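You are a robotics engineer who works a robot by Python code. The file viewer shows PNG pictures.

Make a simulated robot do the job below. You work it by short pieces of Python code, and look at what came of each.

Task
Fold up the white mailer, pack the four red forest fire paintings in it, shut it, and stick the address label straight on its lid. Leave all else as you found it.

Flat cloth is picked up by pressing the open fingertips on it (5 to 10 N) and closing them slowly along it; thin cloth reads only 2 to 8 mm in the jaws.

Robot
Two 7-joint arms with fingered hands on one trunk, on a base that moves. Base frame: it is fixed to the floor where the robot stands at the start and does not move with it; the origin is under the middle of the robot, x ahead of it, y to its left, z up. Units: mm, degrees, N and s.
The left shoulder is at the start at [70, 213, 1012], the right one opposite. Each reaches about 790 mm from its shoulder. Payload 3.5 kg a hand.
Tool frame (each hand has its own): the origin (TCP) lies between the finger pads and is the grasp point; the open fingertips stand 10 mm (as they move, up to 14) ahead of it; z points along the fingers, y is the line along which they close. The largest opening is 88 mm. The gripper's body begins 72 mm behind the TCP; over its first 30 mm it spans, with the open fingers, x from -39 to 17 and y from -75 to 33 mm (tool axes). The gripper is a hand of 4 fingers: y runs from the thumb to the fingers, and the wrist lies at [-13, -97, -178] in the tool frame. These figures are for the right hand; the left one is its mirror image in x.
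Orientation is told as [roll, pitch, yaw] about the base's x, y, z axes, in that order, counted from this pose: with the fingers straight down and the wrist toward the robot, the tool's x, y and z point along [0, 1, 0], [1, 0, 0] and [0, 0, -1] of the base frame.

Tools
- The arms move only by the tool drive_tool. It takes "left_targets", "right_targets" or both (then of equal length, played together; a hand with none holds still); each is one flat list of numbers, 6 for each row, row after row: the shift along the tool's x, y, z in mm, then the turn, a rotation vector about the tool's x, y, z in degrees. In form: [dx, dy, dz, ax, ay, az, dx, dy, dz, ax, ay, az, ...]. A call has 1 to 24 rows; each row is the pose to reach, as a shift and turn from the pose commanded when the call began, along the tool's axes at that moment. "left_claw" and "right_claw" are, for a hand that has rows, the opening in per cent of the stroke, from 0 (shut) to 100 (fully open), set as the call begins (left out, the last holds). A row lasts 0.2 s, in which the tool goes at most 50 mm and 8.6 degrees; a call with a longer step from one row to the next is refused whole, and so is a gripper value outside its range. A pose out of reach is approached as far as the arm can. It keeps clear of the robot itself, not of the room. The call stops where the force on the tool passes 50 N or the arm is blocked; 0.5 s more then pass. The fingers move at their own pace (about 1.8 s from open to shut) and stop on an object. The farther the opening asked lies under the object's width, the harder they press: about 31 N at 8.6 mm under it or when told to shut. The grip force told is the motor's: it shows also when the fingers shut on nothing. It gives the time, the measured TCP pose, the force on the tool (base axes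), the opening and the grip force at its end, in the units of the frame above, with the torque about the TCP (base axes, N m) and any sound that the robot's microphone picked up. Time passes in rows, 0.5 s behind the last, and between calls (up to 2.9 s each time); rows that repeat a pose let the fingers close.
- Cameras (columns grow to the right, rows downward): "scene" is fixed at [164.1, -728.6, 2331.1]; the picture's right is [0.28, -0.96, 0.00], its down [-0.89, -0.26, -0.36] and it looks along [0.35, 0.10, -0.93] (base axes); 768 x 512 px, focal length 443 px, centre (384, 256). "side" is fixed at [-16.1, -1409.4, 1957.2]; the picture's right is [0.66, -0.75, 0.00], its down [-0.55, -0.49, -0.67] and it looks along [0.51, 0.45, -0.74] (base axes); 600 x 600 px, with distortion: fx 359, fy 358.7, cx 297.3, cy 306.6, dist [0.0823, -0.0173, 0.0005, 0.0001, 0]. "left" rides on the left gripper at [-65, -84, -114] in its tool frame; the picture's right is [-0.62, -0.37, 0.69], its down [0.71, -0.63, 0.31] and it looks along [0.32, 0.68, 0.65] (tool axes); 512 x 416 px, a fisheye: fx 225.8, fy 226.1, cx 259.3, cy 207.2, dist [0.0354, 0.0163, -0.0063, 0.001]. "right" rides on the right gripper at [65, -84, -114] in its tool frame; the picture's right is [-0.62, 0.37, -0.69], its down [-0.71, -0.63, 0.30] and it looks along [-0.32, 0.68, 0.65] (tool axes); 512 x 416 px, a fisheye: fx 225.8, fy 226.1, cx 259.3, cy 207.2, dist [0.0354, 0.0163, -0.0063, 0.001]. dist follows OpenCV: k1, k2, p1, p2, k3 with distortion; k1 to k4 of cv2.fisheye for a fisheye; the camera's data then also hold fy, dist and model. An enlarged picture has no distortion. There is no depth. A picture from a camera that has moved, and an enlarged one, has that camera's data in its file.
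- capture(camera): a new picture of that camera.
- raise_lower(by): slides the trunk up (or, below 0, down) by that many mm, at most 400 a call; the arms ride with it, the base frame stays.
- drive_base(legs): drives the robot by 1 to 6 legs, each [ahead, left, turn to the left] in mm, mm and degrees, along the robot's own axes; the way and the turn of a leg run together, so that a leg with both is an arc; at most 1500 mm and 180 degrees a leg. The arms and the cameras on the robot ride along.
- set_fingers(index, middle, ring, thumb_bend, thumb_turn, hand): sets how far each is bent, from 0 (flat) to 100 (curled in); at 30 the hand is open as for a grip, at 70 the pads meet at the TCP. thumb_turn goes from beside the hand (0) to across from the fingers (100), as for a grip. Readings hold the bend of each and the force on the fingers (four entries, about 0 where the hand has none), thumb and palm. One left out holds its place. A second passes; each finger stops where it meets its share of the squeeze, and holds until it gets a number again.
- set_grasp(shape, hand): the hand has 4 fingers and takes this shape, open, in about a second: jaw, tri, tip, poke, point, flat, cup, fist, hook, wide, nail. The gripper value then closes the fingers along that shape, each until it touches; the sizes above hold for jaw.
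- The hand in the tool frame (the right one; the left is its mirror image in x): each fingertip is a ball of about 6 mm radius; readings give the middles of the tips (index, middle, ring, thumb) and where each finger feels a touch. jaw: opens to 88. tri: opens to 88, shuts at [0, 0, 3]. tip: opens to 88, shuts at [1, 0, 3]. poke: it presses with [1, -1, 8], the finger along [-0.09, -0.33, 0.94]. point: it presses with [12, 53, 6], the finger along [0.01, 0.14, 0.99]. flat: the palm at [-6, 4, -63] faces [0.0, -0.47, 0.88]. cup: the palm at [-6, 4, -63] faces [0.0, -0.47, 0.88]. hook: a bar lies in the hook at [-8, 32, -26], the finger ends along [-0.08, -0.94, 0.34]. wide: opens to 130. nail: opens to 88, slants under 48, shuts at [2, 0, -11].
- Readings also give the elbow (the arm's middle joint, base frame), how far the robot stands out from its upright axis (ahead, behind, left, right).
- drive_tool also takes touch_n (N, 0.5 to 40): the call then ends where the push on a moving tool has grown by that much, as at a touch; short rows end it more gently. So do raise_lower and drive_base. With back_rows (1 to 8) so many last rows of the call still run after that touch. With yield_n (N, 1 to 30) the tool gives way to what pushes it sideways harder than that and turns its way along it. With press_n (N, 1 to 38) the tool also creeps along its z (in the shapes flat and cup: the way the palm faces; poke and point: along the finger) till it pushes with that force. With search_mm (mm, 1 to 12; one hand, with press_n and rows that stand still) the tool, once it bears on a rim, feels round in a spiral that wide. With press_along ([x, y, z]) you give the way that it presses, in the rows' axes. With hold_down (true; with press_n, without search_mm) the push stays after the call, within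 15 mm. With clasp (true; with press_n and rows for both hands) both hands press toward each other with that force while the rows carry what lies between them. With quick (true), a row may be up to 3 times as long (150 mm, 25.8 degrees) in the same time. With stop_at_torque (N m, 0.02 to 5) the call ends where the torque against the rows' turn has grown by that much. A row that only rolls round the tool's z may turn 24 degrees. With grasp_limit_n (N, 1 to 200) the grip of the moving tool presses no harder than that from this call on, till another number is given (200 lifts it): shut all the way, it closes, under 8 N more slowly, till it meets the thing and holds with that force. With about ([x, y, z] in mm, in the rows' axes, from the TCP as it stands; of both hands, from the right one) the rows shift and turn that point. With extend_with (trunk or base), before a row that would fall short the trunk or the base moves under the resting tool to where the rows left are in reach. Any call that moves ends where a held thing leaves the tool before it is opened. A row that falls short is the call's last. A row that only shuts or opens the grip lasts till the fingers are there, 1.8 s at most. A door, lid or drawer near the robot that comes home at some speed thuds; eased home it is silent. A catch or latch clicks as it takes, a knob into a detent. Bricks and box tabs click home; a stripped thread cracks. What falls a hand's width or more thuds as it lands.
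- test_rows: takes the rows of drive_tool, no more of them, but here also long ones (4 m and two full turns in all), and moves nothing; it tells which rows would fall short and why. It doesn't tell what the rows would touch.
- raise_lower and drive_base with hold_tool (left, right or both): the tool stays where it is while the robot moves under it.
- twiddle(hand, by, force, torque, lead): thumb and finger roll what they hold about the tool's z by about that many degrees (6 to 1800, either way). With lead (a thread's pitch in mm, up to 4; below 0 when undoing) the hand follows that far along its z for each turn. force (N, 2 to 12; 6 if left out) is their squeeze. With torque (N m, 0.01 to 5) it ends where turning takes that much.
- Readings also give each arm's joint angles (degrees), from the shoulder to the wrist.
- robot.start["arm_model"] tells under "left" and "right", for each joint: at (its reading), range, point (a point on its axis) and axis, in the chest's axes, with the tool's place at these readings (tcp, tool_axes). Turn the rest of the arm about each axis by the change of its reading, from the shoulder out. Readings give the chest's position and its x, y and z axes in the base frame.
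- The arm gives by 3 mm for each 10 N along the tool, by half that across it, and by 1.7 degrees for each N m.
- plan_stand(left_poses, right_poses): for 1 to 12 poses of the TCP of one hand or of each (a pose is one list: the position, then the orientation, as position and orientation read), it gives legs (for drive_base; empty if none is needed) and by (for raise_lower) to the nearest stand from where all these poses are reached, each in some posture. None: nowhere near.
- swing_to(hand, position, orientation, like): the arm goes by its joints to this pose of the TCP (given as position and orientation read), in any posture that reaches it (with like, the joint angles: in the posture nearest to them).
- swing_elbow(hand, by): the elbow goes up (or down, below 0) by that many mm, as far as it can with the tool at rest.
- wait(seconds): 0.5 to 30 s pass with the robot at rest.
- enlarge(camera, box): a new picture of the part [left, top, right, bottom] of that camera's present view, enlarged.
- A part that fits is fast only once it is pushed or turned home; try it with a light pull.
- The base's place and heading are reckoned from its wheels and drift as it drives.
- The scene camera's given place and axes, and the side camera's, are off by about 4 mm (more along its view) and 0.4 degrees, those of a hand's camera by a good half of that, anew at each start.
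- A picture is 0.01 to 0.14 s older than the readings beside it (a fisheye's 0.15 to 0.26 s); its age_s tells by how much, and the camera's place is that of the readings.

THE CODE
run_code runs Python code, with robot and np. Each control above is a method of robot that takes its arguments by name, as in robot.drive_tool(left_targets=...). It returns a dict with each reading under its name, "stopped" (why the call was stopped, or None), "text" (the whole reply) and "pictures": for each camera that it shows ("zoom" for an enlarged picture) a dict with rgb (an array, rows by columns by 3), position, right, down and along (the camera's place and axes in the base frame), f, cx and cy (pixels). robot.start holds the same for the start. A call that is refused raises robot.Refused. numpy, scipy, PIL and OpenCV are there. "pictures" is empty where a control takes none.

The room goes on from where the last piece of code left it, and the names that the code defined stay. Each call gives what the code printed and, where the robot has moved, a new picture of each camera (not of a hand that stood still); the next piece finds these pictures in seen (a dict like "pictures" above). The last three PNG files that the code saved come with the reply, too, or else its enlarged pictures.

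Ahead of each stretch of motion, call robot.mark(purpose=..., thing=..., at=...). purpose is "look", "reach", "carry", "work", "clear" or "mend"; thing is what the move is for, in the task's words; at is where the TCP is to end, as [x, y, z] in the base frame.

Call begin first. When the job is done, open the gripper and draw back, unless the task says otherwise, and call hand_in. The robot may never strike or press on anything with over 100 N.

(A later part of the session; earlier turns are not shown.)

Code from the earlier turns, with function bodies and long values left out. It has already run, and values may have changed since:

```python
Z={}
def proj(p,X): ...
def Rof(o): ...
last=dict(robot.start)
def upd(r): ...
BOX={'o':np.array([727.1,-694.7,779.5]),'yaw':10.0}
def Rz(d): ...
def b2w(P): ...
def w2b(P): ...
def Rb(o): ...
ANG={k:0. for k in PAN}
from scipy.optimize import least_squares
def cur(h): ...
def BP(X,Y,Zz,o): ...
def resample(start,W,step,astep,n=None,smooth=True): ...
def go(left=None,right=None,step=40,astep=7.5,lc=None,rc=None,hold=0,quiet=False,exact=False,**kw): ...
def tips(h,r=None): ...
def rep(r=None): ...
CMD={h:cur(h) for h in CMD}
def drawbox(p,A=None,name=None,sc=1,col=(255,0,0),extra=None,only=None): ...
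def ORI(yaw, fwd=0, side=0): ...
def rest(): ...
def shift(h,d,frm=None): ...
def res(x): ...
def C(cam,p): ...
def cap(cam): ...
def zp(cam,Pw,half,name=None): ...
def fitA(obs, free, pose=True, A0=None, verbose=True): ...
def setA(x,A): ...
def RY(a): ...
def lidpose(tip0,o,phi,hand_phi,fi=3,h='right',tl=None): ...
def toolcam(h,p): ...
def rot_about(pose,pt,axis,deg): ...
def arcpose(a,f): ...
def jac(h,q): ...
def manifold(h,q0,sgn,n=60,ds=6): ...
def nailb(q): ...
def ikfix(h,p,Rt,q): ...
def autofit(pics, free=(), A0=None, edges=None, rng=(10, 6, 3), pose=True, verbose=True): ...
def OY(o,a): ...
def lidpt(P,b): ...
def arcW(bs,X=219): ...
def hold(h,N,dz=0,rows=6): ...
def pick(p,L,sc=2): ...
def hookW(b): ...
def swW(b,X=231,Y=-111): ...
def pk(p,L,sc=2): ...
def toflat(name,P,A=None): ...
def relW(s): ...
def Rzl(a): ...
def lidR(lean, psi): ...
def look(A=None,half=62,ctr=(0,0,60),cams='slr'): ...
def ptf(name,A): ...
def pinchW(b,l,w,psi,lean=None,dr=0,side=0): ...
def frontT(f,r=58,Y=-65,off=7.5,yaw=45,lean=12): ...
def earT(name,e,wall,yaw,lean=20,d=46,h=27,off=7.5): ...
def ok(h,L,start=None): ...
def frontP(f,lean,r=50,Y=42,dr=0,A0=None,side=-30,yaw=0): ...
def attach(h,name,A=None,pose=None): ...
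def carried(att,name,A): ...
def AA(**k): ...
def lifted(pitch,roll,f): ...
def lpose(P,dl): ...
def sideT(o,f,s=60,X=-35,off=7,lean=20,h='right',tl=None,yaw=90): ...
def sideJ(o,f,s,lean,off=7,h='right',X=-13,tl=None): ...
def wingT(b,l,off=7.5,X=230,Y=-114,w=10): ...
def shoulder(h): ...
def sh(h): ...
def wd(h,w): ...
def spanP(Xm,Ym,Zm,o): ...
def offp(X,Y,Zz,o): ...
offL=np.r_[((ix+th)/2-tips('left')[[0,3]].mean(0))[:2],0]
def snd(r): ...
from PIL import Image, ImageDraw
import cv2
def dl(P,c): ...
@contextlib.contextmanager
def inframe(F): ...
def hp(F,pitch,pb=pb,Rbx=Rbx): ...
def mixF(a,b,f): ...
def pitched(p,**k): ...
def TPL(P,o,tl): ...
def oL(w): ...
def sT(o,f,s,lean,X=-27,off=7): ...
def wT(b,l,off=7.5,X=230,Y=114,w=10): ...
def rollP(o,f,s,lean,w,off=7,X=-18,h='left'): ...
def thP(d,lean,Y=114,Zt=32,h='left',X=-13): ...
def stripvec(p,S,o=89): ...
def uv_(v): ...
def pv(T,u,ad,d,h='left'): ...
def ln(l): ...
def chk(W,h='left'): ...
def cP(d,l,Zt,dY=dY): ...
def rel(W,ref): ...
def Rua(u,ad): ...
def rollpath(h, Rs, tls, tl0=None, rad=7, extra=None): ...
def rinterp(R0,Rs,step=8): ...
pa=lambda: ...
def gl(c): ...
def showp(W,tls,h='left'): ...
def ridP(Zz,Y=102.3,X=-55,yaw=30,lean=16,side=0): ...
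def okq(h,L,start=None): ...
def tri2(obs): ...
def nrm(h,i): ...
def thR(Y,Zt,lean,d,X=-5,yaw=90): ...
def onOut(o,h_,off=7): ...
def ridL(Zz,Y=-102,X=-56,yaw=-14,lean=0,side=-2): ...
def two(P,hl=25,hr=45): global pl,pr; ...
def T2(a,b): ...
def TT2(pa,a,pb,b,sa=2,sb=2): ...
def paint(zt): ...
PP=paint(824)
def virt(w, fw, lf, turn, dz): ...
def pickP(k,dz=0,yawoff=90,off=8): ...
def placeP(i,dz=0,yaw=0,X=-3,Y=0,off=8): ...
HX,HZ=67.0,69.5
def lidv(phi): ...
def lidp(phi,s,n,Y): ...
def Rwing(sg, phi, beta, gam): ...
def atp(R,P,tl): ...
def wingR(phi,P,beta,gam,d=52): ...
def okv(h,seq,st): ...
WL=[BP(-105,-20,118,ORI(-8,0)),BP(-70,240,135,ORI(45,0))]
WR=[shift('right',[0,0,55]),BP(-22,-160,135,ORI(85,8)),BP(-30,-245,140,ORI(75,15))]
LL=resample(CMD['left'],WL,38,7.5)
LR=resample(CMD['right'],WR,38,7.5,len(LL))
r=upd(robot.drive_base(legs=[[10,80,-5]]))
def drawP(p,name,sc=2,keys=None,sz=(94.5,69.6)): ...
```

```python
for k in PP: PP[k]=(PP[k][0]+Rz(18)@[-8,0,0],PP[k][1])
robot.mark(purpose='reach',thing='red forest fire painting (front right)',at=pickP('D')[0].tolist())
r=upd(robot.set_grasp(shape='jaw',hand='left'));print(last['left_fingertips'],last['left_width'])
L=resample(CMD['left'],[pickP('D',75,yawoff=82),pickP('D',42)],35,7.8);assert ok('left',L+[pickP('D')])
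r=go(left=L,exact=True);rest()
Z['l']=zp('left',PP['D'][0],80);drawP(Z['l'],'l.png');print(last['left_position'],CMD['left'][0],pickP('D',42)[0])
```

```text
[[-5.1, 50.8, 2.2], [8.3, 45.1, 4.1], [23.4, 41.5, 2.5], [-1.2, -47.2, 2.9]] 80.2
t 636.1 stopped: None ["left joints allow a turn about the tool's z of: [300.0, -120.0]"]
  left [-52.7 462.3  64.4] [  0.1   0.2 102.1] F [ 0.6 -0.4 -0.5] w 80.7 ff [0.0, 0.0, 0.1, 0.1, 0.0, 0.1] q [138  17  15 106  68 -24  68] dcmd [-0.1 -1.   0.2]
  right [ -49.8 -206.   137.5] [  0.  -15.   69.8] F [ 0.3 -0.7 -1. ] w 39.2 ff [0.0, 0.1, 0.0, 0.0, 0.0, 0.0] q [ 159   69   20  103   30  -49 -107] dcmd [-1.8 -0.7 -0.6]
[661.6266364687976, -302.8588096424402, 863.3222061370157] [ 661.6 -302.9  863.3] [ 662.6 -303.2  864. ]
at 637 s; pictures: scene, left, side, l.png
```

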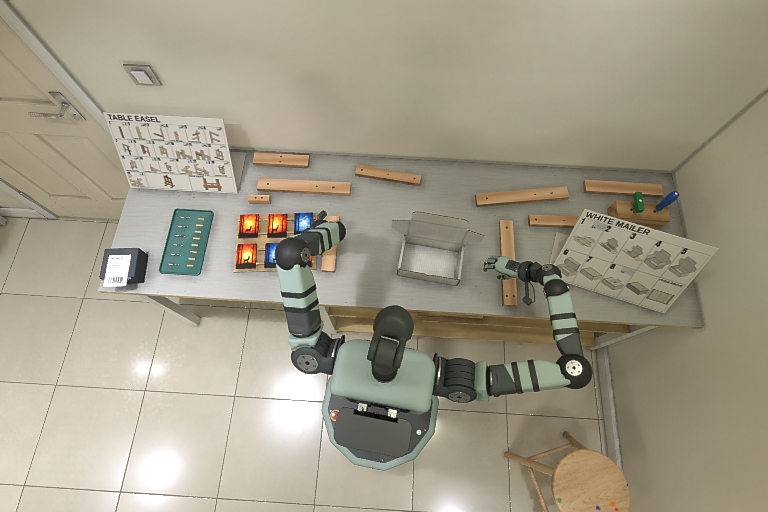

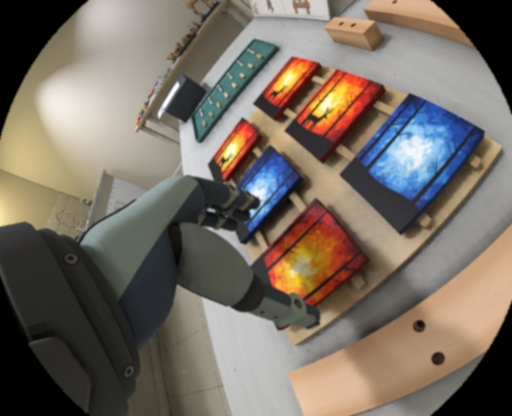

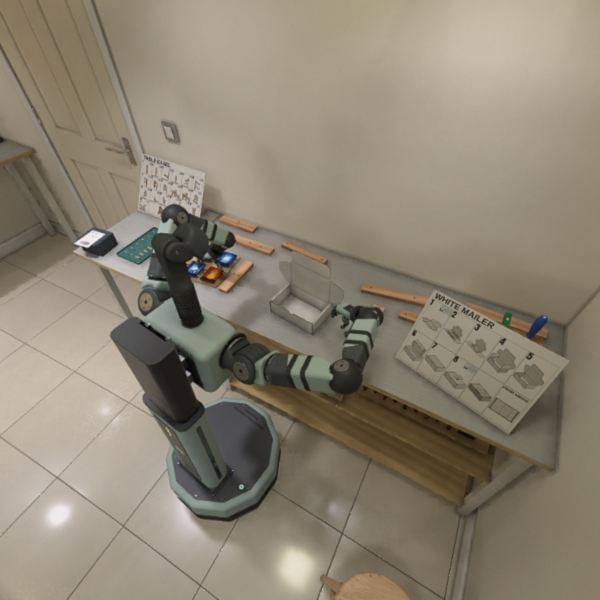

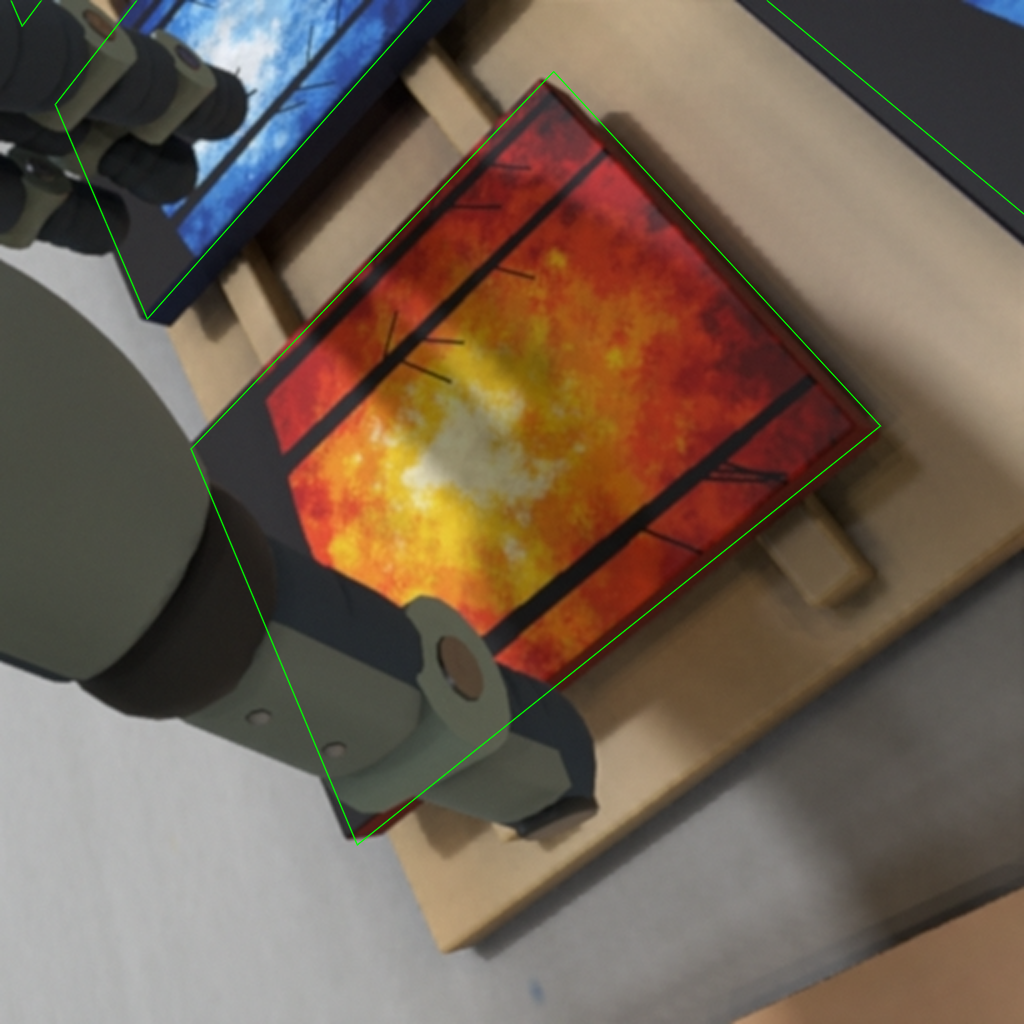

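```python
Z['l2']=zp('left',(PP['A'][0]+PP['C'][0]+PP['B'][0]+PP['b2'][0])/4,100);drawP(Z['l2'],'l.png')
print(last['left_fingertips'],last['left_bend'])
def fitP(p,uv,k,idx,sz=(94.5,69.6),wz=0.3):
    c,yw=PP[k];S=np.array([[1,1,0],[1,-1,0],[-1,-1,0],[-1,1,0]])*[sz[0]/2,sz[1]/2,0]
    uv=(np.array(uv,float)+.5)/2-.5
    f=lambda x:np.r_[(proj(p,S[idx]@Rz(x[3]).T+x[:3])-uv).ravel(),wz*(x[2]-824)]
    s=least_squares(f,np.r_[c,yw]);print(k,np.round(s.x,1),'shift in rack axes',np.round((s.x[:3]-c)@Rz(18),1),np.round(s.fun,1));return s.x
xD=fitP(Z['l'],[(546,82),(853,426),(347,838)],'D',[0,1,2],wz=0.05)
```

```text
[[-5.1, 50.8, 2.2], [9.2, 49.9, 2.7], [22.4, 50.1, 0.0], [-0.7, -49.5, 0.6]] [31.0, 30.0, 30.0, 34.0, 97.0]
D [ 651.6 -304.4  821.3   17.8] shift in rack axes [-2.8  2.3 -2.7] [-2.  -0.6  0.9  1.2  0.7 -1.  -0.1]
at 639 s; pictures: l.png
```

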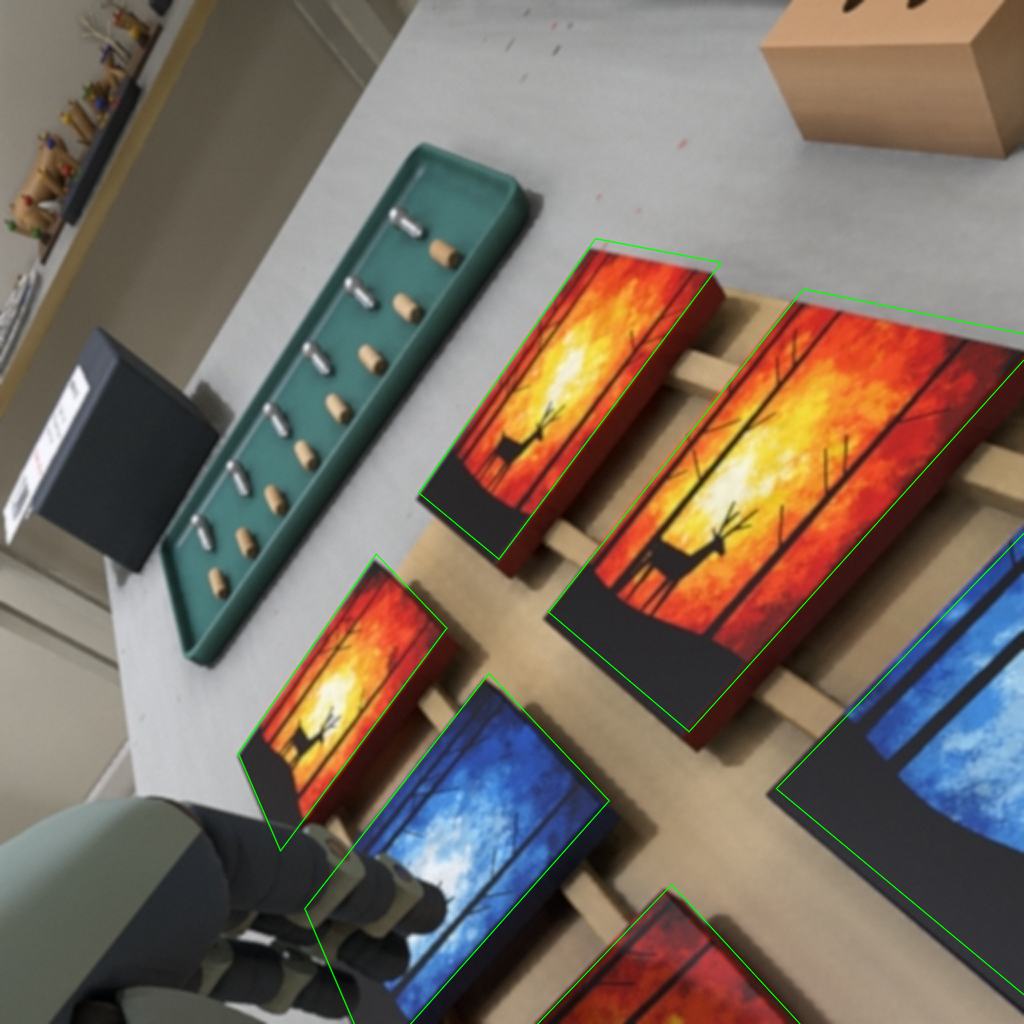

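```python
d_=np.array([652.6,-305.0,822.3])-PP['D'][0]
for k in PP: PP[k]=(PP[k][0]+d_,PP[k][1])
def pickP(k,dz=0,yawoff=90,off=7):
    c,yw=PP[k];R=Rof([0,0,yw+yawoff]);return np.array([c[0],c[1],c[2]-2+dz])+R@[-off,0,0],R
L=[pickP('D',dz) for dz in (28,14,5,0)];assert ok('left',L)
r=go(left=L,exact=True);assert not r['stopped'] and max(last['left_finger forces'])<3
r=go(left=[L[-1]],exact=True,lc=60,grasp_limit_n=10);print(last['left_fingertips'],last['left_touch'])
assert 60<last['left_width']<76
robot.mark(purpose='carry',thing='red forest fire painting (front right)',at=placeP(0)[0].tolist())
r=go(left=[pickP('D',dz) for dz in (5,15,32)],exact=True);print(last['left_fingertips'],last['left_touch'])
Z['l']=zp('left',cur('left')[0],85);drawP(Z['l'],'l.png')
```

```text
t 642.3 stopped: None ["left joints allow a turn about the tool's z of: [300.0, -150.0]"]
  left [-55.4 463.6  21.3] [ -0.4   0.1 102.1] F [-0.2  0.1 -0.9] w 80.7 ff [0.1, 0.0, 0.0, 0.1, 0.1, 0.0] q [132  18  15 106  65 -19  73] dcmd [ 0.5 -0.4  0.8]
  right [ -48.3 -206.6  137.6] [  0.  -15.   69.8] F [ 0.9 -0.1  0.1] w 39.2 ff [0.0, 0.0, 0.1, 0.0, 0.0, 0.1] q [ 159   69   20  103   30  -49 -107] dcmd [-0.7 -1.6 -0.5]
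t 643.6 stopped: None ["left joints allow a turn about the tool's z of: [300.0, -150.0]"]
  left [-55.6 463.8  21.5] [ -0.4   0.1 102.1] F [-0.1 -0.2 -0.4] w 66.7 ff [6.6, 1.5, 2.1, 0.1, 10.0, 0.0] q [132  18  15 106  65 -19  73] dcmd [ 0.3 -0.2  1. ]
  right [ -48.3 -206.6  137.6] [  0.  -15.   69.8] F [-0.9 -0.7  0.4] w 39.2 ff [0.0, 0.0, 0.0, 0.0, 0.0, 0.1] q [ 159   69   20  103   30  -49 -107] dcmd [-0.7 -1.6 -0.5]
[[-4.9, 39.1, 2.6], [9.3, 40.9, 3.3], [22.9, 38.7, -0.1], [-1.3, -38.0, 2.9]] [[-4.3, 36.9, 2.9], [8.9, 34.9, 2.6], [23.4, 35.1, 0.4], [0.7, -33.7, 3.6]]
t 644.9 stopped: None ["left joints allow a turn about the tool's z of: [300.0, -150.0]"]
  left [-54.4 463.4  53.2] [ -0.4   0.1 102.1] F [-0.3  0.5  0.2] w 66.9 ff [6.6, 1.5, 2.1, 0.0, 10.5, 0.0] q [137  17  15 107  67 -22  70] dcmd [ 1.5 -0.6  0.7]
  right [ -48.1 -206.5  137.6] [  0.1 -15.   69.8] F [ 0.3 -0.7  0.3] w 39.2 ff [0.1, 0.0, 0.0, 0.0, 0.0, 0.1] q [ 159   69   20  103   30  -49 -107] dcmd [-0.5 -1.5 -0.5]
[[-4.9, 39.1, 2.6], [9.3, 40.9, 3.3], [22.9, 38.7, -0.1], [0.2, -37.2, 3.0]] [[-4.8, 36.7, 2.8], [9.4, 35.0, 3.0], [22.6, 34.9, 0.2], [0.6, -34.3, 3.2]]
at 645 s; pictures: scene, left, side, l.png
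```

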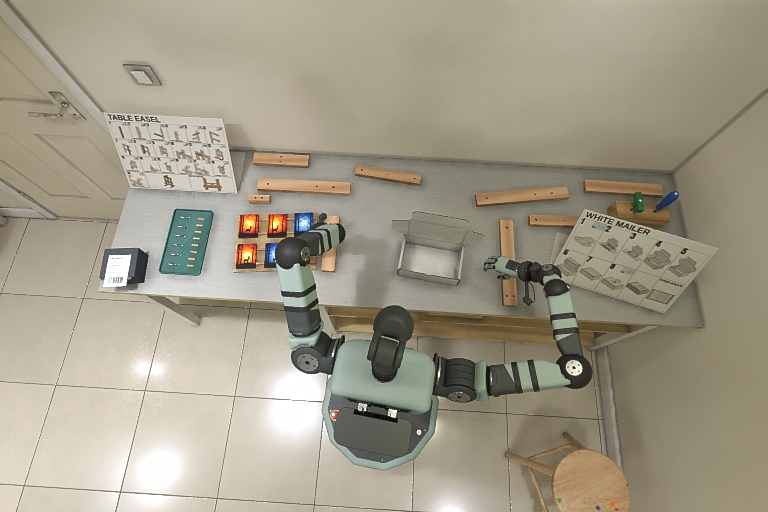

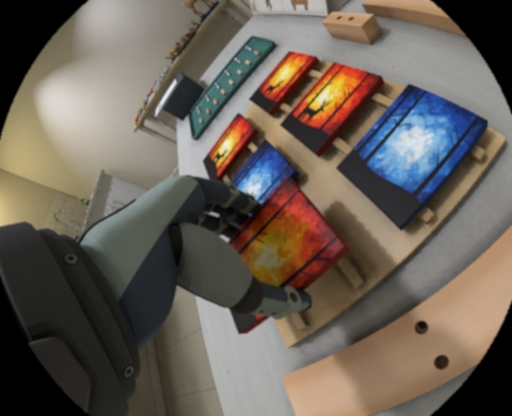

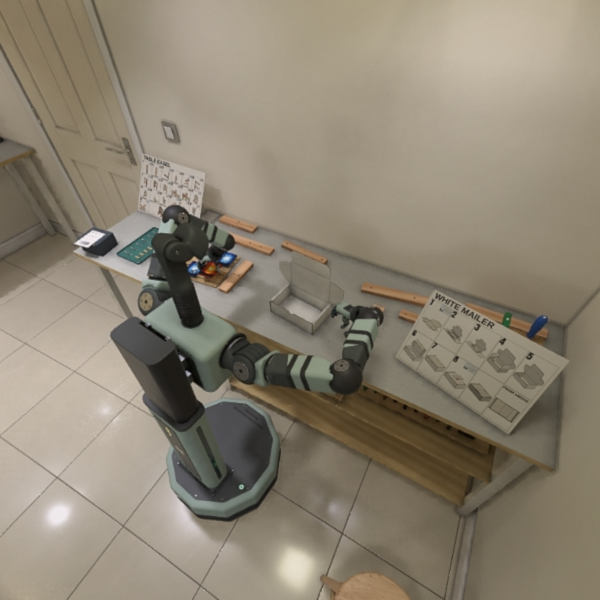

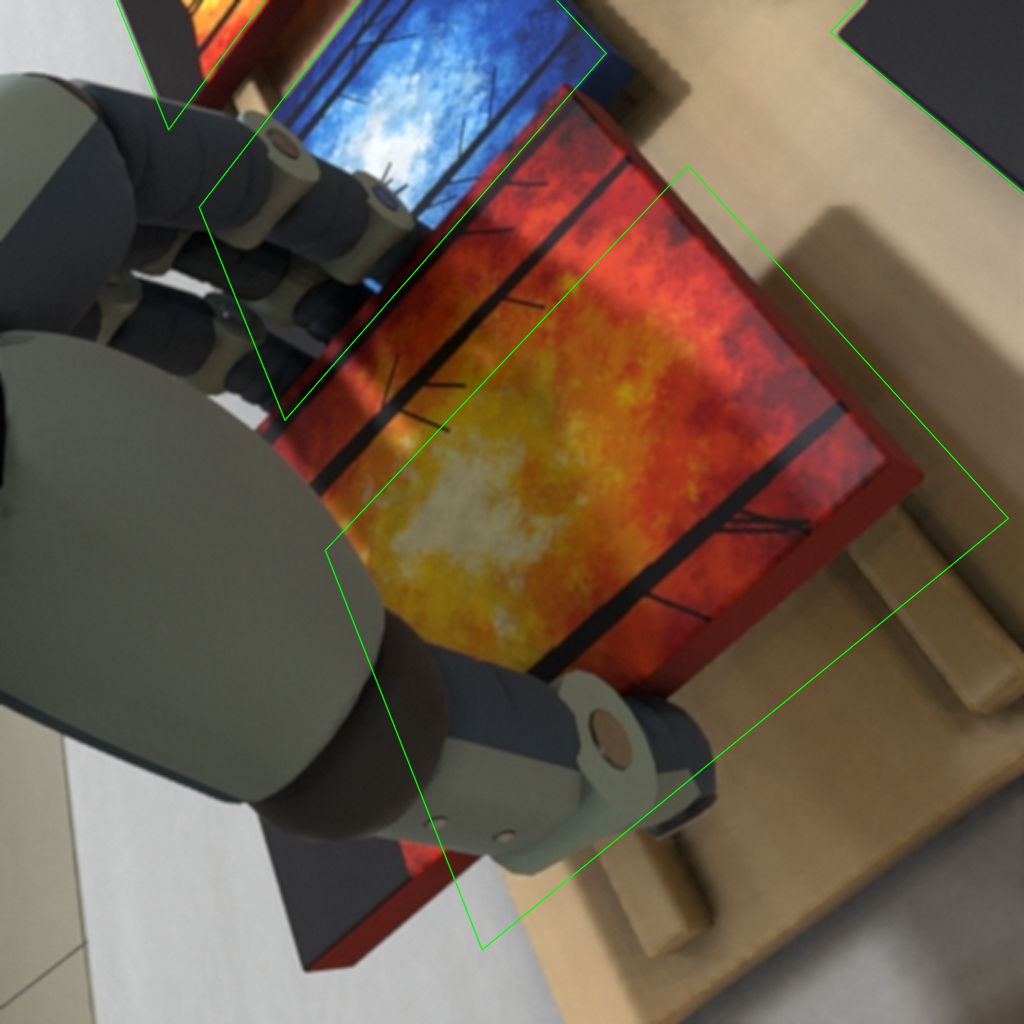

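```python
rest()
def inhand(p,uv,idx,sz=(94.5,69.6)):
    P,R=cur('left');S=np.array([[1,1,0],[1,-1,0],[-1,-1,0],[-1,1,0]])*[sz[0]/2,sz[1]/2,0];uv=(np.array(uv,float)+.5)/2-.5
    M=np.array([[-1,0,0],[0,1,0],[0,0,-1.]])
    f=lambda x:np.r_[(proj(p,(S[idx]@M.T@Rz(x[3]).T+x[:3])@R.T+P)-uv).ravel()]
    s=least_squares(f,[7,0,-2,0]);print('in hand',np.round(s.x,1),np.round(s.fun,1));return s.x
ih=inhand(Z['l'],[(565,86),(887,455),(305,969)],[0,1,2])
def placeP(i,dz=0,X=-3,Y=0,off=7):
    R=Rb([0,0,0]);return b2w(np.array([X,Y,10.5+10*i+dz])-offL)+R@[-off,0,0],R
W=[BP(-55,330,105,ORI(72,0)),BP(-45,170,118,ORI(32,0)),BP(-25,40,112,ORI(4,0)),placeP(0,82,X=-8)]
L=resample(CMD['left'],W,38,7.8);assert ok('left',L+[placeP(0)])
r=go(left=L,exact=True);rest();print(last['left_fingertips'])
Z['l']=zp('left',b2w([0,-20,50]),110);drawbox(Z['l'],ANG,'l.png',2,only=['bottom','front','back','outR','inR'])
Z['r']=zp('right',b2w([0,0,80]),70);drawbox(Z['r'],ANG,'r.png',2,only=['bottom','front','back','lid'],extra=b2w(tips('left')+offL))
```

```text
in hand [ 7.   1.6 -2.3 -0.2] [-2.6 -3.2 -0.5  2.6  2.9 -0.4]
t 648.8 stopped: None ["left joints allow a turn about the tool's z of: [160.0, 0.0]"]
  left [-11.9  -6.   93.4] [-0.1 -0.1  0.2] F [-2.   0.   0.8] w 65.7 ff [7.0, 1.5, 1.4, 0.0, 10.0, 0.0] q [135 -16  58  93  56  -6  19] dcmd [0.2 1.3 0.9]
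  right [ -48.5 -206.   138.5] [  0.  -15.   69.8] F [0.1 0.8 0.9] w 39.2 ff [0.1, 0.0, 0.0, 0.0, 0.0, 0.0] q [ 159   69   20  104   30  -49 -106] dcmd [-2.  -0.9 -0.1]
[[-4.9, 39.1, 2.6], [9.3, 40.9, 3.3], [22.9, 40.6, 0.7], [0.2, -37.2, 3.0]]
at 649 s; pictures: scene, left, side, l.png, r.png
```

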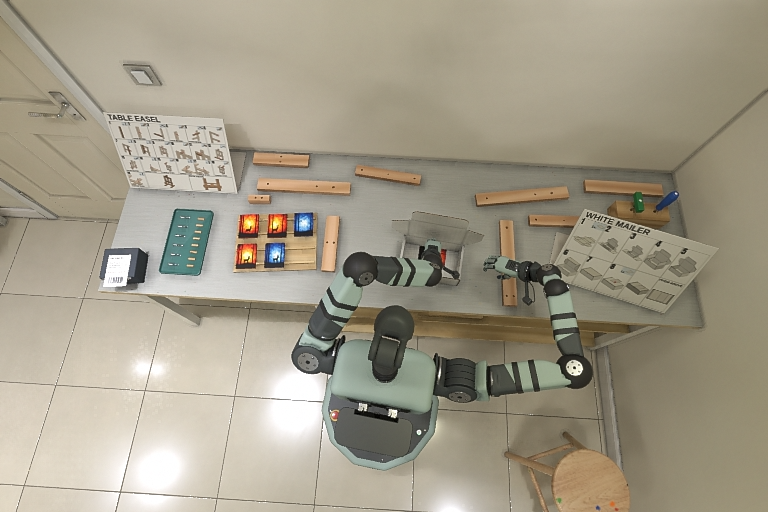

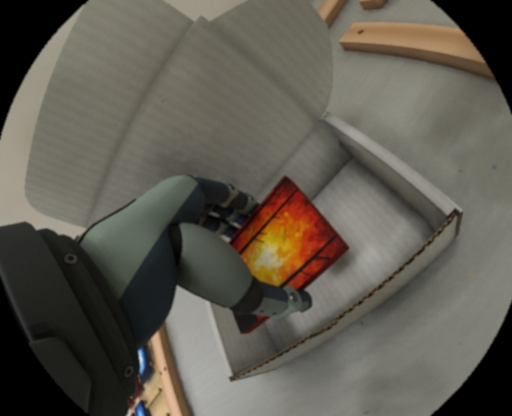

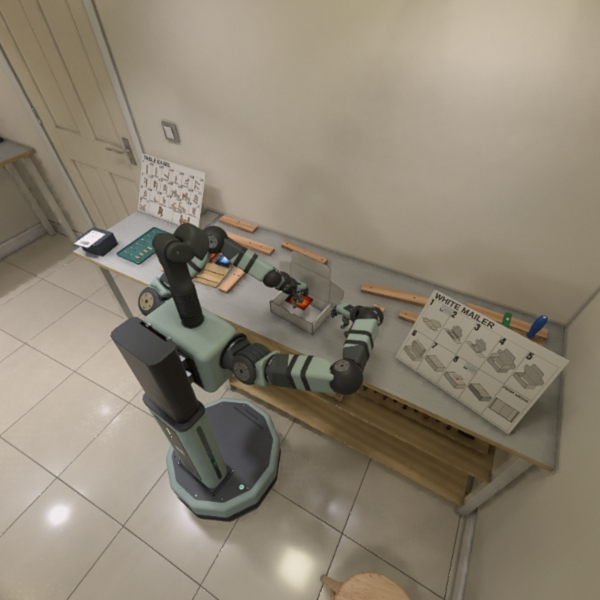

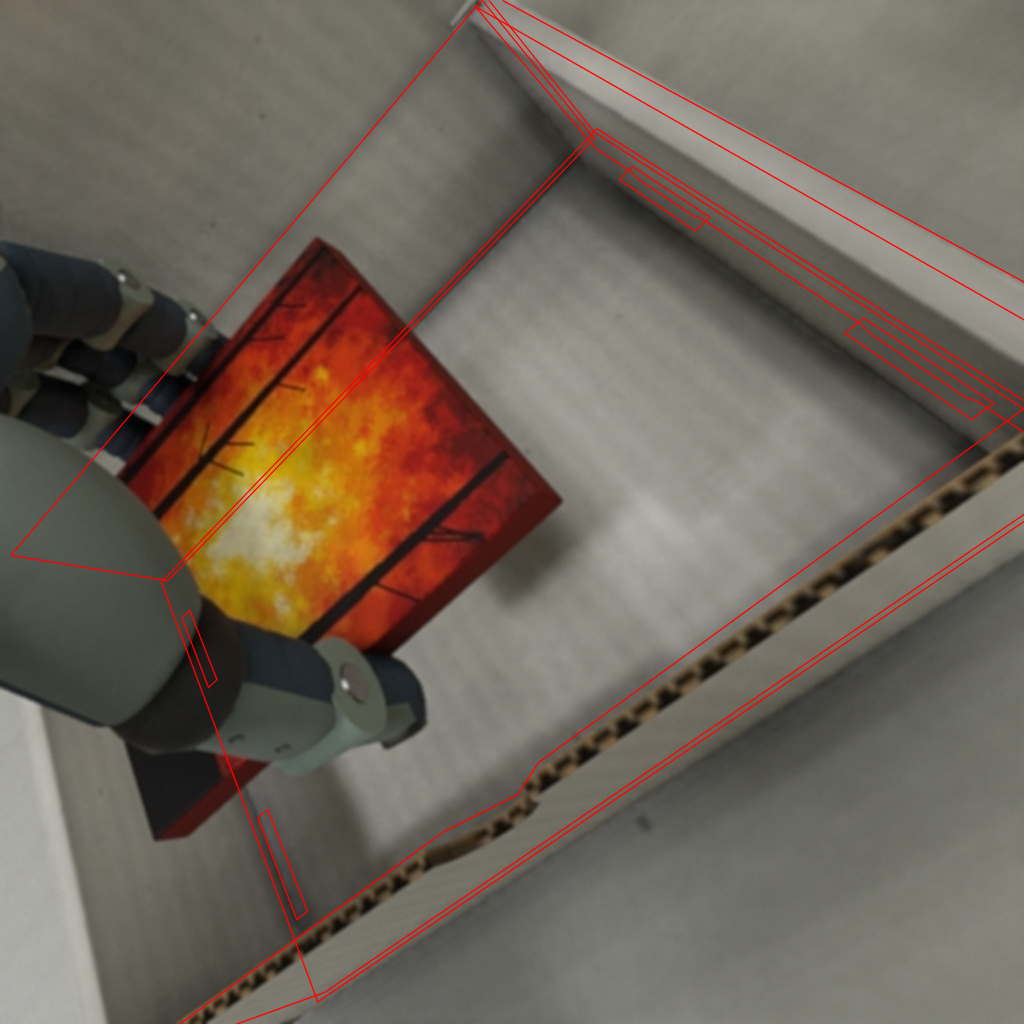

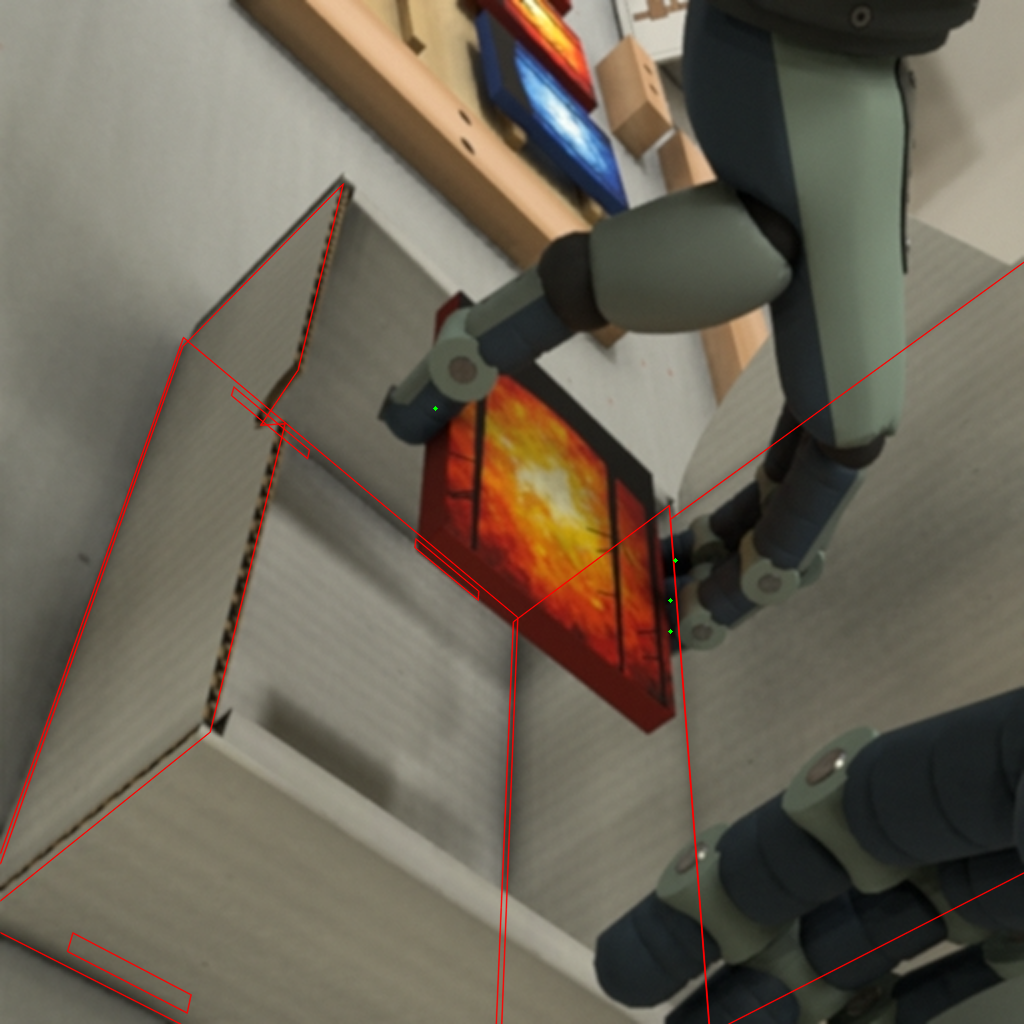

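```python
def put(i):
    L=[placeP(i,dz,X=-1.5) for dz in (62-10*i,36-6*i,16-2*i,6)];assert ok('left',L)
    r=go(left=L,exact=True,quiet=True);assert not r['stopped']
    r=go(left=[placeP(i,dz,X=-1.5) for dz in (3,0.5,-1.5,-3)],exact=True,touch_n=2.5);print(last['left_touch'],snd(r))
    rest();return r
r=put(0)
Z['l']=zp('left',cur('left')[0],85,'l.png')
zz=w2b(cur('left')[0])[2];print(zz);assert zz<14.5
r=go(left=[shift('left',[0,0,1])],exact=True,lc=95)
robot.mark(purpose='reach',thing='red forest fire painting (front left)',at=pickP('C')[0].tolist())
L=[shift('left',[0,0,dz]) for dz in (8,28,58)];r=go(left=L,exact=True);assert not r['stopped']
W=[BP(-20,25,112,ORI(3,0)),BP(-45,170,118,ORI(28,0)),BP(-70,420,105,ORI(68,0)),pickP('C',66,yawoff=86),pickP('C',36)]
L=resample(CMD['left'],W,42,7.8);assert ok('left',L+[pickP('C')])
r=go(left=L,exact=True,lc=100);rest()
Z['l']=zp('left',PP['C'][0],80);drawP(Z['l'],'l.png');zp('scene',b2w([0,0,30]),35,'s.png');print(last['left_fingertips'])
```

```text
t 650.9 stopped: stopped in row 2 (left hand): the force on the tool changed by as much as was asked; the commanded pose now lies on the row's line, as far along as the tool got ["left joints allow a turn about the tool's z of: [150.0, 0.0]", "stopped in row 2 (left hand): the force on the tool changed by as much as was asked; the commanded pose now lies on the row's line, as far along as the tool got"]
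  left [ -3.5 -10.2  13.1] [-0.2  0.1  0.2] F [ 0.7 -1.4 -0.6] w 65.6 ff [6.9, 1.8, 1.5, 0.1, 9.9, 0.0] q [120 -17  57  89  60   6  17] dcmd [0. 0. 0.]
  right [ -46.5 -207.   138.6] [  0.  -15.1  69.8] F [-0.7  0.6  0.4] w 39.2 ff [0.1, 0.1, 0.0, 0.0, 0.1, 0.0] q [ 159   69   20  103   30  -49 -106] dcmd [ 2.1 -3.5  1. ]
[[-4.7, 36.8, 2.5], [9.9, 35.6, 3.8], [23.0, 34.5, 0.2], [1.0, -35.3, 2.8]] []
14.202482358270458
t 652.2 stopped: None ["left joints allow a turn about the tool's z of: [150.0, -10.0]"]
  left [-5.1 -8.4 14.4] [-0.2  0.2  0.2] F [-0.3 -0.8 -0.3] w 80.6 ff [0.1, 0.0, 0.0, 0.0, 0.0, 0.1] q [119 -16  58  89  61   7  16] dcmd [-1.   2.2 -0.8]
  right [ -46.6 -207.   138.6] [  0.  -15.1  69.8] F [0.4 0.6 0. ] w 39.2 ff [0.1, 0.0, 0.0, 0.1, 0.1, 0.0] q [ 159   69   20  104   30  -49 -106] dcmd [ 1.3 -2.4 -0.5]
t 653.8 stopped: None ["left joints allow a turn about the tool's z of: [160.0, -10.0]"]
  left [-6.2 -9.8 72.6] [-0.2  0.2  0.1] F [-0.3  0.4  0.4] w 80.5 ff [0.1, 0.0, 0.1, 0.0, 0.1, 0.0] q [126 -14  63  90  63   0  14] dcmd [-2.2  0.8 -0.6]
  right [ -46.7 -207.   138.6] [ -0.1 -15.1  69.8] F [-1.2 -0.2 -0.4] w 39.2 ff [0.1, 0.0, 0.0, 0.1, 0.0, 0.1] q [ 159   69   20  104   30  -49 -106] dcmd [ 1.2 -2.4 -0.5]
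t 658.6 stopped: None ["left joints allow a turn about the tool's z of: [300.0, -50.0]"]
  left [-94.8 663.5  54.3] [ -0.1  -0.1 102.3] F [ 0.1 -0.6 -0.1] w 82.5 ff [0.0, 0.0, 0.0, 0.0, 0.0, 0.0] q [145  41  -4  93  65  -8  38] dcmd [ 1.1  1.4 -2.2]
  right [ -48.2 -205.3  138.7] [ -0.1 -15.   69.8] F [-0.4  0.   0.2] w 39.2 ff [0.1, 0.0, 0.0, 0.0, 0.0, 0.0] q [ 159   69   20  103   30  -49 -107] dcmd [-0.2 -0.7 -0.4]
[[-5.8, 48.9, 2.7], [9.2, 50.6, 2.9], [23.3, 50.3, -0.7], [-0.1, -50.1, 1.5]]
at 659 s; pictures: scene, left, side, l.png, s.png
```

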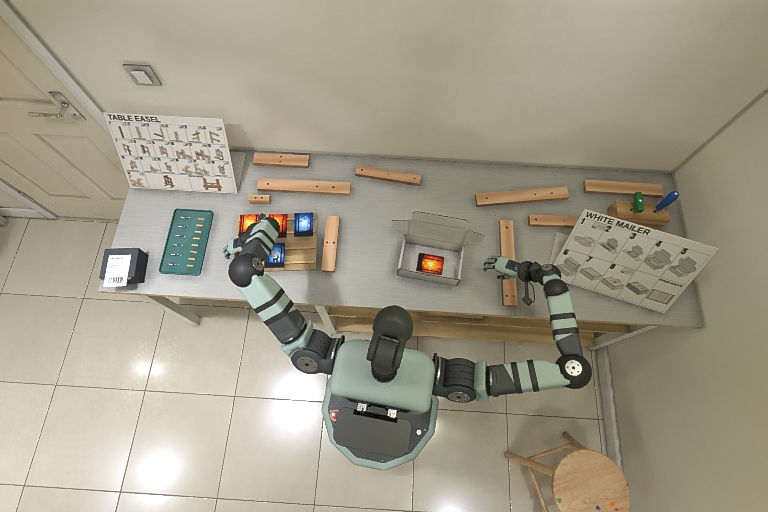

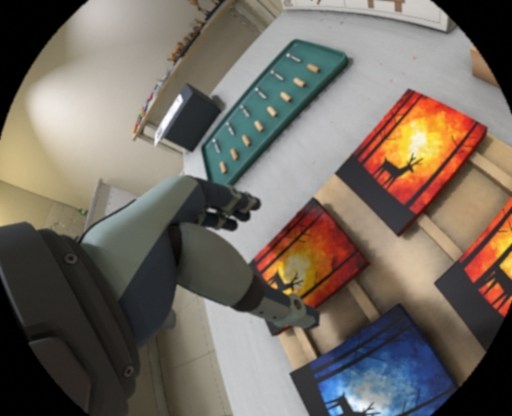

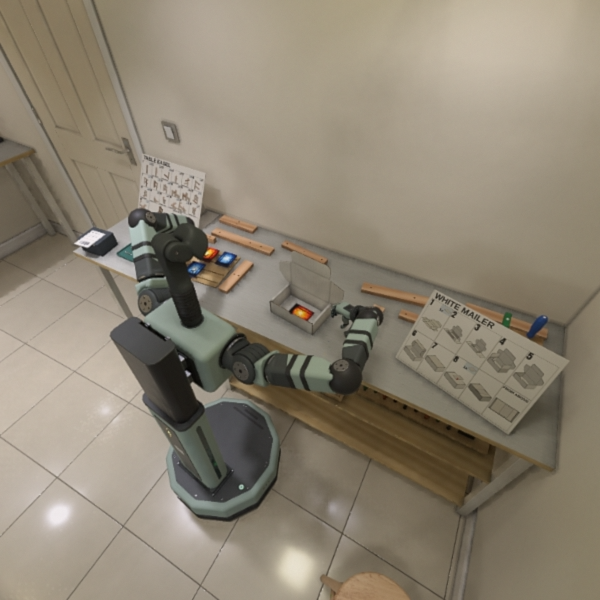

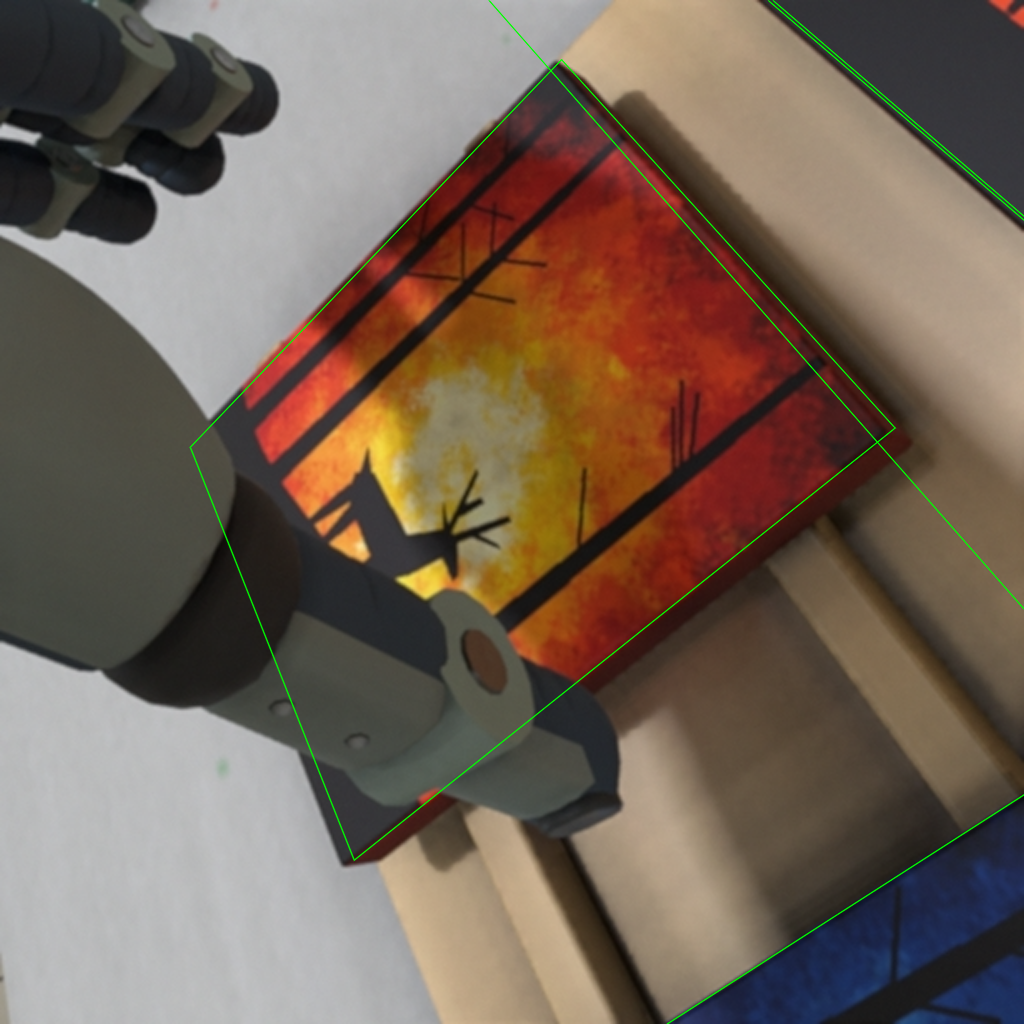

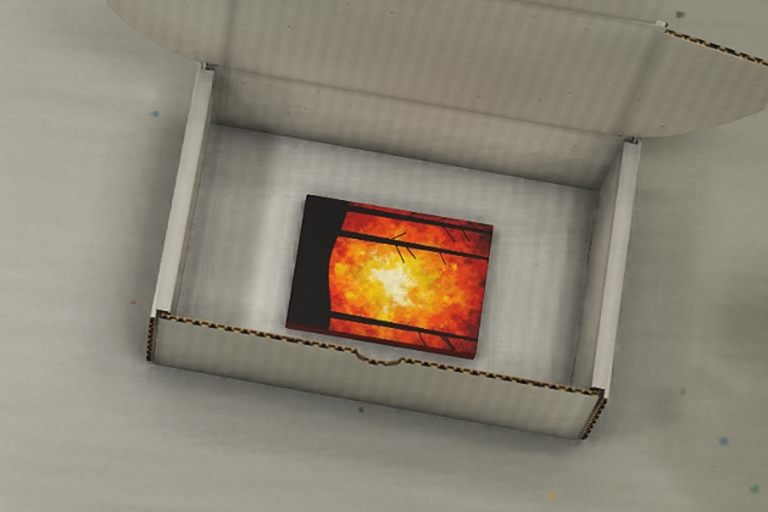

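```python
xC=fitP(Z['l'],[(554,61),(884,436),(342,864)],'C',[0,1,2],wz=0.5)
def placeP(i,dz=0): return BP(-4.8,-8.5,10.3+9.8*i+dz,[0,0,0])
def grab(k,name):
    L=[pickP(k,dz) for dz in (22,10,3,0)];assert ok('left',L)
    r=go(left=L,exact=True,quiet=True);assert not r['stopped'] and max(last['left_finger forces'])<3,last['left_finger forces']
    r=go(left=[L[-1]],exact=True,lc=60,grasp_limit_n=10,quiet=True);print('grip',last['left_width'],last['left_finger forces'],last['left_position'])
    assert 60<last['left_width']<76
def carry(k,i,name):
    robot.mark(purpose='carry',thing=name,at=placeP(i)[0].tolist())
    c=w2b(PP[k][0]);W=[pickP(k,55,yawoff=86),BP(-45+0.15*c[0],0.5*c[1]+100,112,ORI(66,0)),BP(-45,170,118,ORI(30,0)),BP(-22,25,110,ORI(3,0)),placeP(i,72-9.8*i)]
    L=[pickP(k,5),pickP(k,16)]+resample(pickP(k,16),W,42,7.8);assert ok('left',L[:24])
    r=go(left=L,exact=True,quiet=True);assert not r['stopped'] and 60<last['left_width']<76
    L=[placeP(i,dz) for dz in (48-7*i,24-3*i,9,3,0)];r=go(left=L,exact=True);assert not r['stopped']
def leave(i,k,name):
    r=go(left=[shift('left',[0,0,0.5])],exact=True,lc=95,quiet=True)
    robot.mark(purpose='reach',thing=name,at=pickP(k)[0].tolist())
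    c=w2b(PP[k][0]);W=[BP(-20,25,112,ORI(3,0)),BP(-45,170,118,ORI(28,0)),BP(-45+0.2*c[0],0.5*c[1]+100,108,ORI(66,0)),pickP(k,66,yawoff=86),pickP(k,36)]
    L=[placeP(i,dz) for dz in (8,28-2*i,60-9.8*i)];L+=resample(L[-1],W,42,7.8);assert ok('left',L[:24])
    r=go(left=L,exact=True,lc=100);assert not r['stopped'];rest()
    Z['l']=zp('left',PP[k][0],80);drawP(Z['l'],'l.png',keys=[k]);Z['s']=zp('scene',b2w([0,0,30]),35,'s.png');print(last['left_fingertips'])
PP['C']=(np.r_[xC[:2],822.5],PP['C'][1])
grab('C','');carry('C',1,'red forest fire painting (front left)')
Z['r']=zp('right',b2w([0,0,60]),60,'r.png');Z['l']=zp('left',cur('left')[0],85,'l.png')
```

```text
C [ 592.  -112.4  823.6   17.7] shift in rack axes [-1.  -0.1  1.3] [ 0.   0.3  0.2 -0.2 -0.3 -0.  -0.2]
grip 71.2 [5.5, 2.9, 1.7, 0.0, 8.9, 0.0] [596.8, -110.1, 820.2]
t 669.7 stopped: None ["left joints allow a turn about the tool's z of: [160.0, 0.0]"]
  left [ -5.4 -10.2  21.5] [-0.2  0.1  0.2] F [-0.3  0.   0.4] w 71.6 ff [3.6, 2.8, 2.0, 0.1, 8.0, 0.0] q [121 -17  58  89  60   6  17] dcmd [-0.6 -1.7  1.4]
  right [ -49.  -206.1  140.2] [  0.  -15.1  69.8] F [-0.2 -0.5 -0.5] w 39.2 ff [0.1, 0.1, 0.0, 0.1, 0.1, 0.0] q [ 159   69   20  104   30  -49 -106] dcmd [-0.9 -1.4  0.9]
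at 670 s; pictures: scene, left, side, r.png, l.png
```

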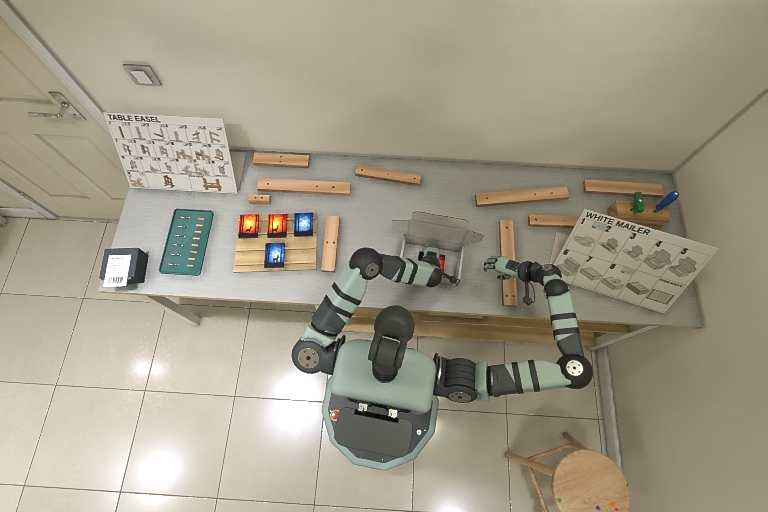

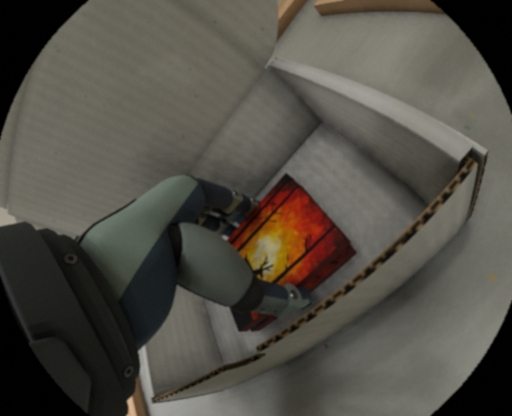

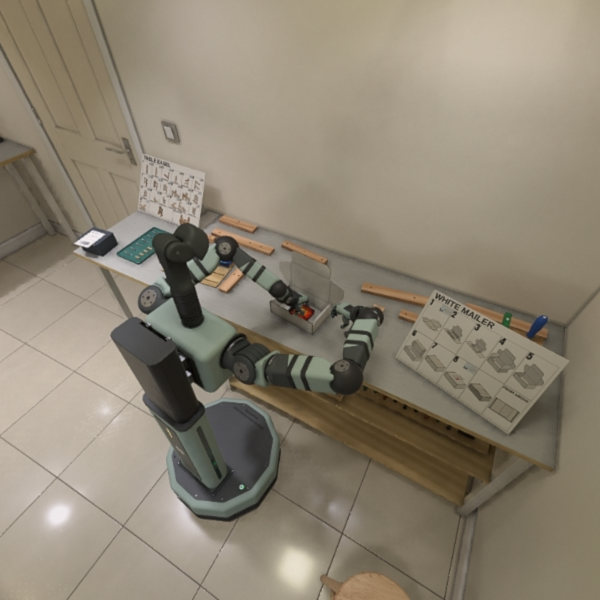

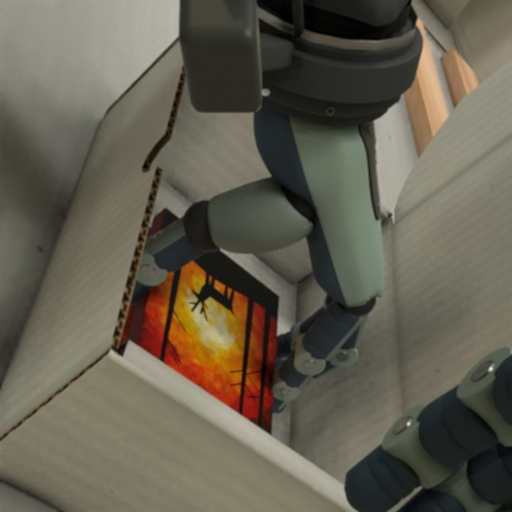

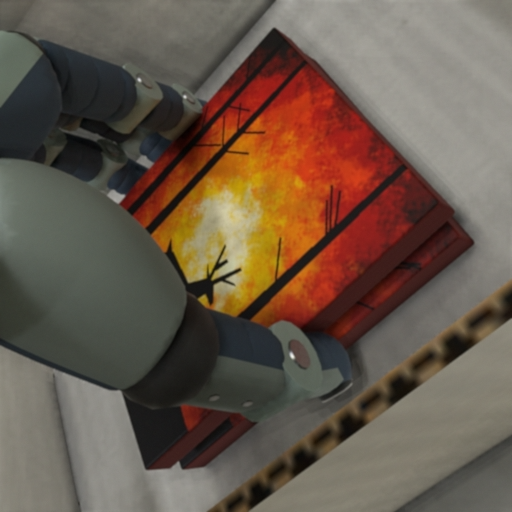

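```python
def placeP(i,dz=0): return BP(-6.3,-6.5,8.3+9.8*i+dz,[0,0,0])
r=go(left=[placeP(1)],exact=True)
leave(1,'B','red forest fire painting (back middle)')
```

```text
t 670.2 stopped: None ["left joints allow a turn about the tool's z of: [160.0, -10.0]"]
  left [-7.5 -7.5 17.7] [-0.3  0.   0.2] F [ 0.8  0.1 -1. ] w 71.6 ff [3.5, 2.8, 1.9, 0.1, 8.1, 0.0] q [121 -17  58  90  60   6  18] dcmd [-1.2 -1.  -0.4]
  right [ -49.  -206.1  140.2] [  0.  -15.1  69.8] F [0.5 0.4 0.2] w 39.2 ff [0.1, 0.0, 0.0, 0.0, 0.1, 0.0] q [ 159   69   20  104   30  -49 -106] dcmd [-0.9 -1.4  0.9]
t 676.5 stopped: None ["left joints allow a turn about the tool's z of: [170.0, -10.0]"]
  left [ 40.8 582.   55.6] [ -0.1  -0.1 101.8] F [0.2 0.7 0.6] w 81.2 ff [0.0, 0.0, 0.0, 0.0, 0.0, 0.0] q [119  21   9  60  69 -28  36] dcmd [-0.9 -0.4 -0.9]
  right [ -49.  -205.6  140.4] [ -0.1 -15.1  69.8] F [ 0.6 -1.4  0.2] w 39.2 ff [0.0, 0.0, 0.1, 0.1, 0.1, 0.0] q [ 159   69   20  103   30  -49 -107] dcmd [-0.9 -0.9  1.1]
[[-4.7, 49.0, 1.3], [8.5, 49.8, 2.9], [23.1, 49.9, 0.1], [0.7, -51.0, 0.9]]
at 678 s; pictures: scene, left, side, l.png, s.png
```

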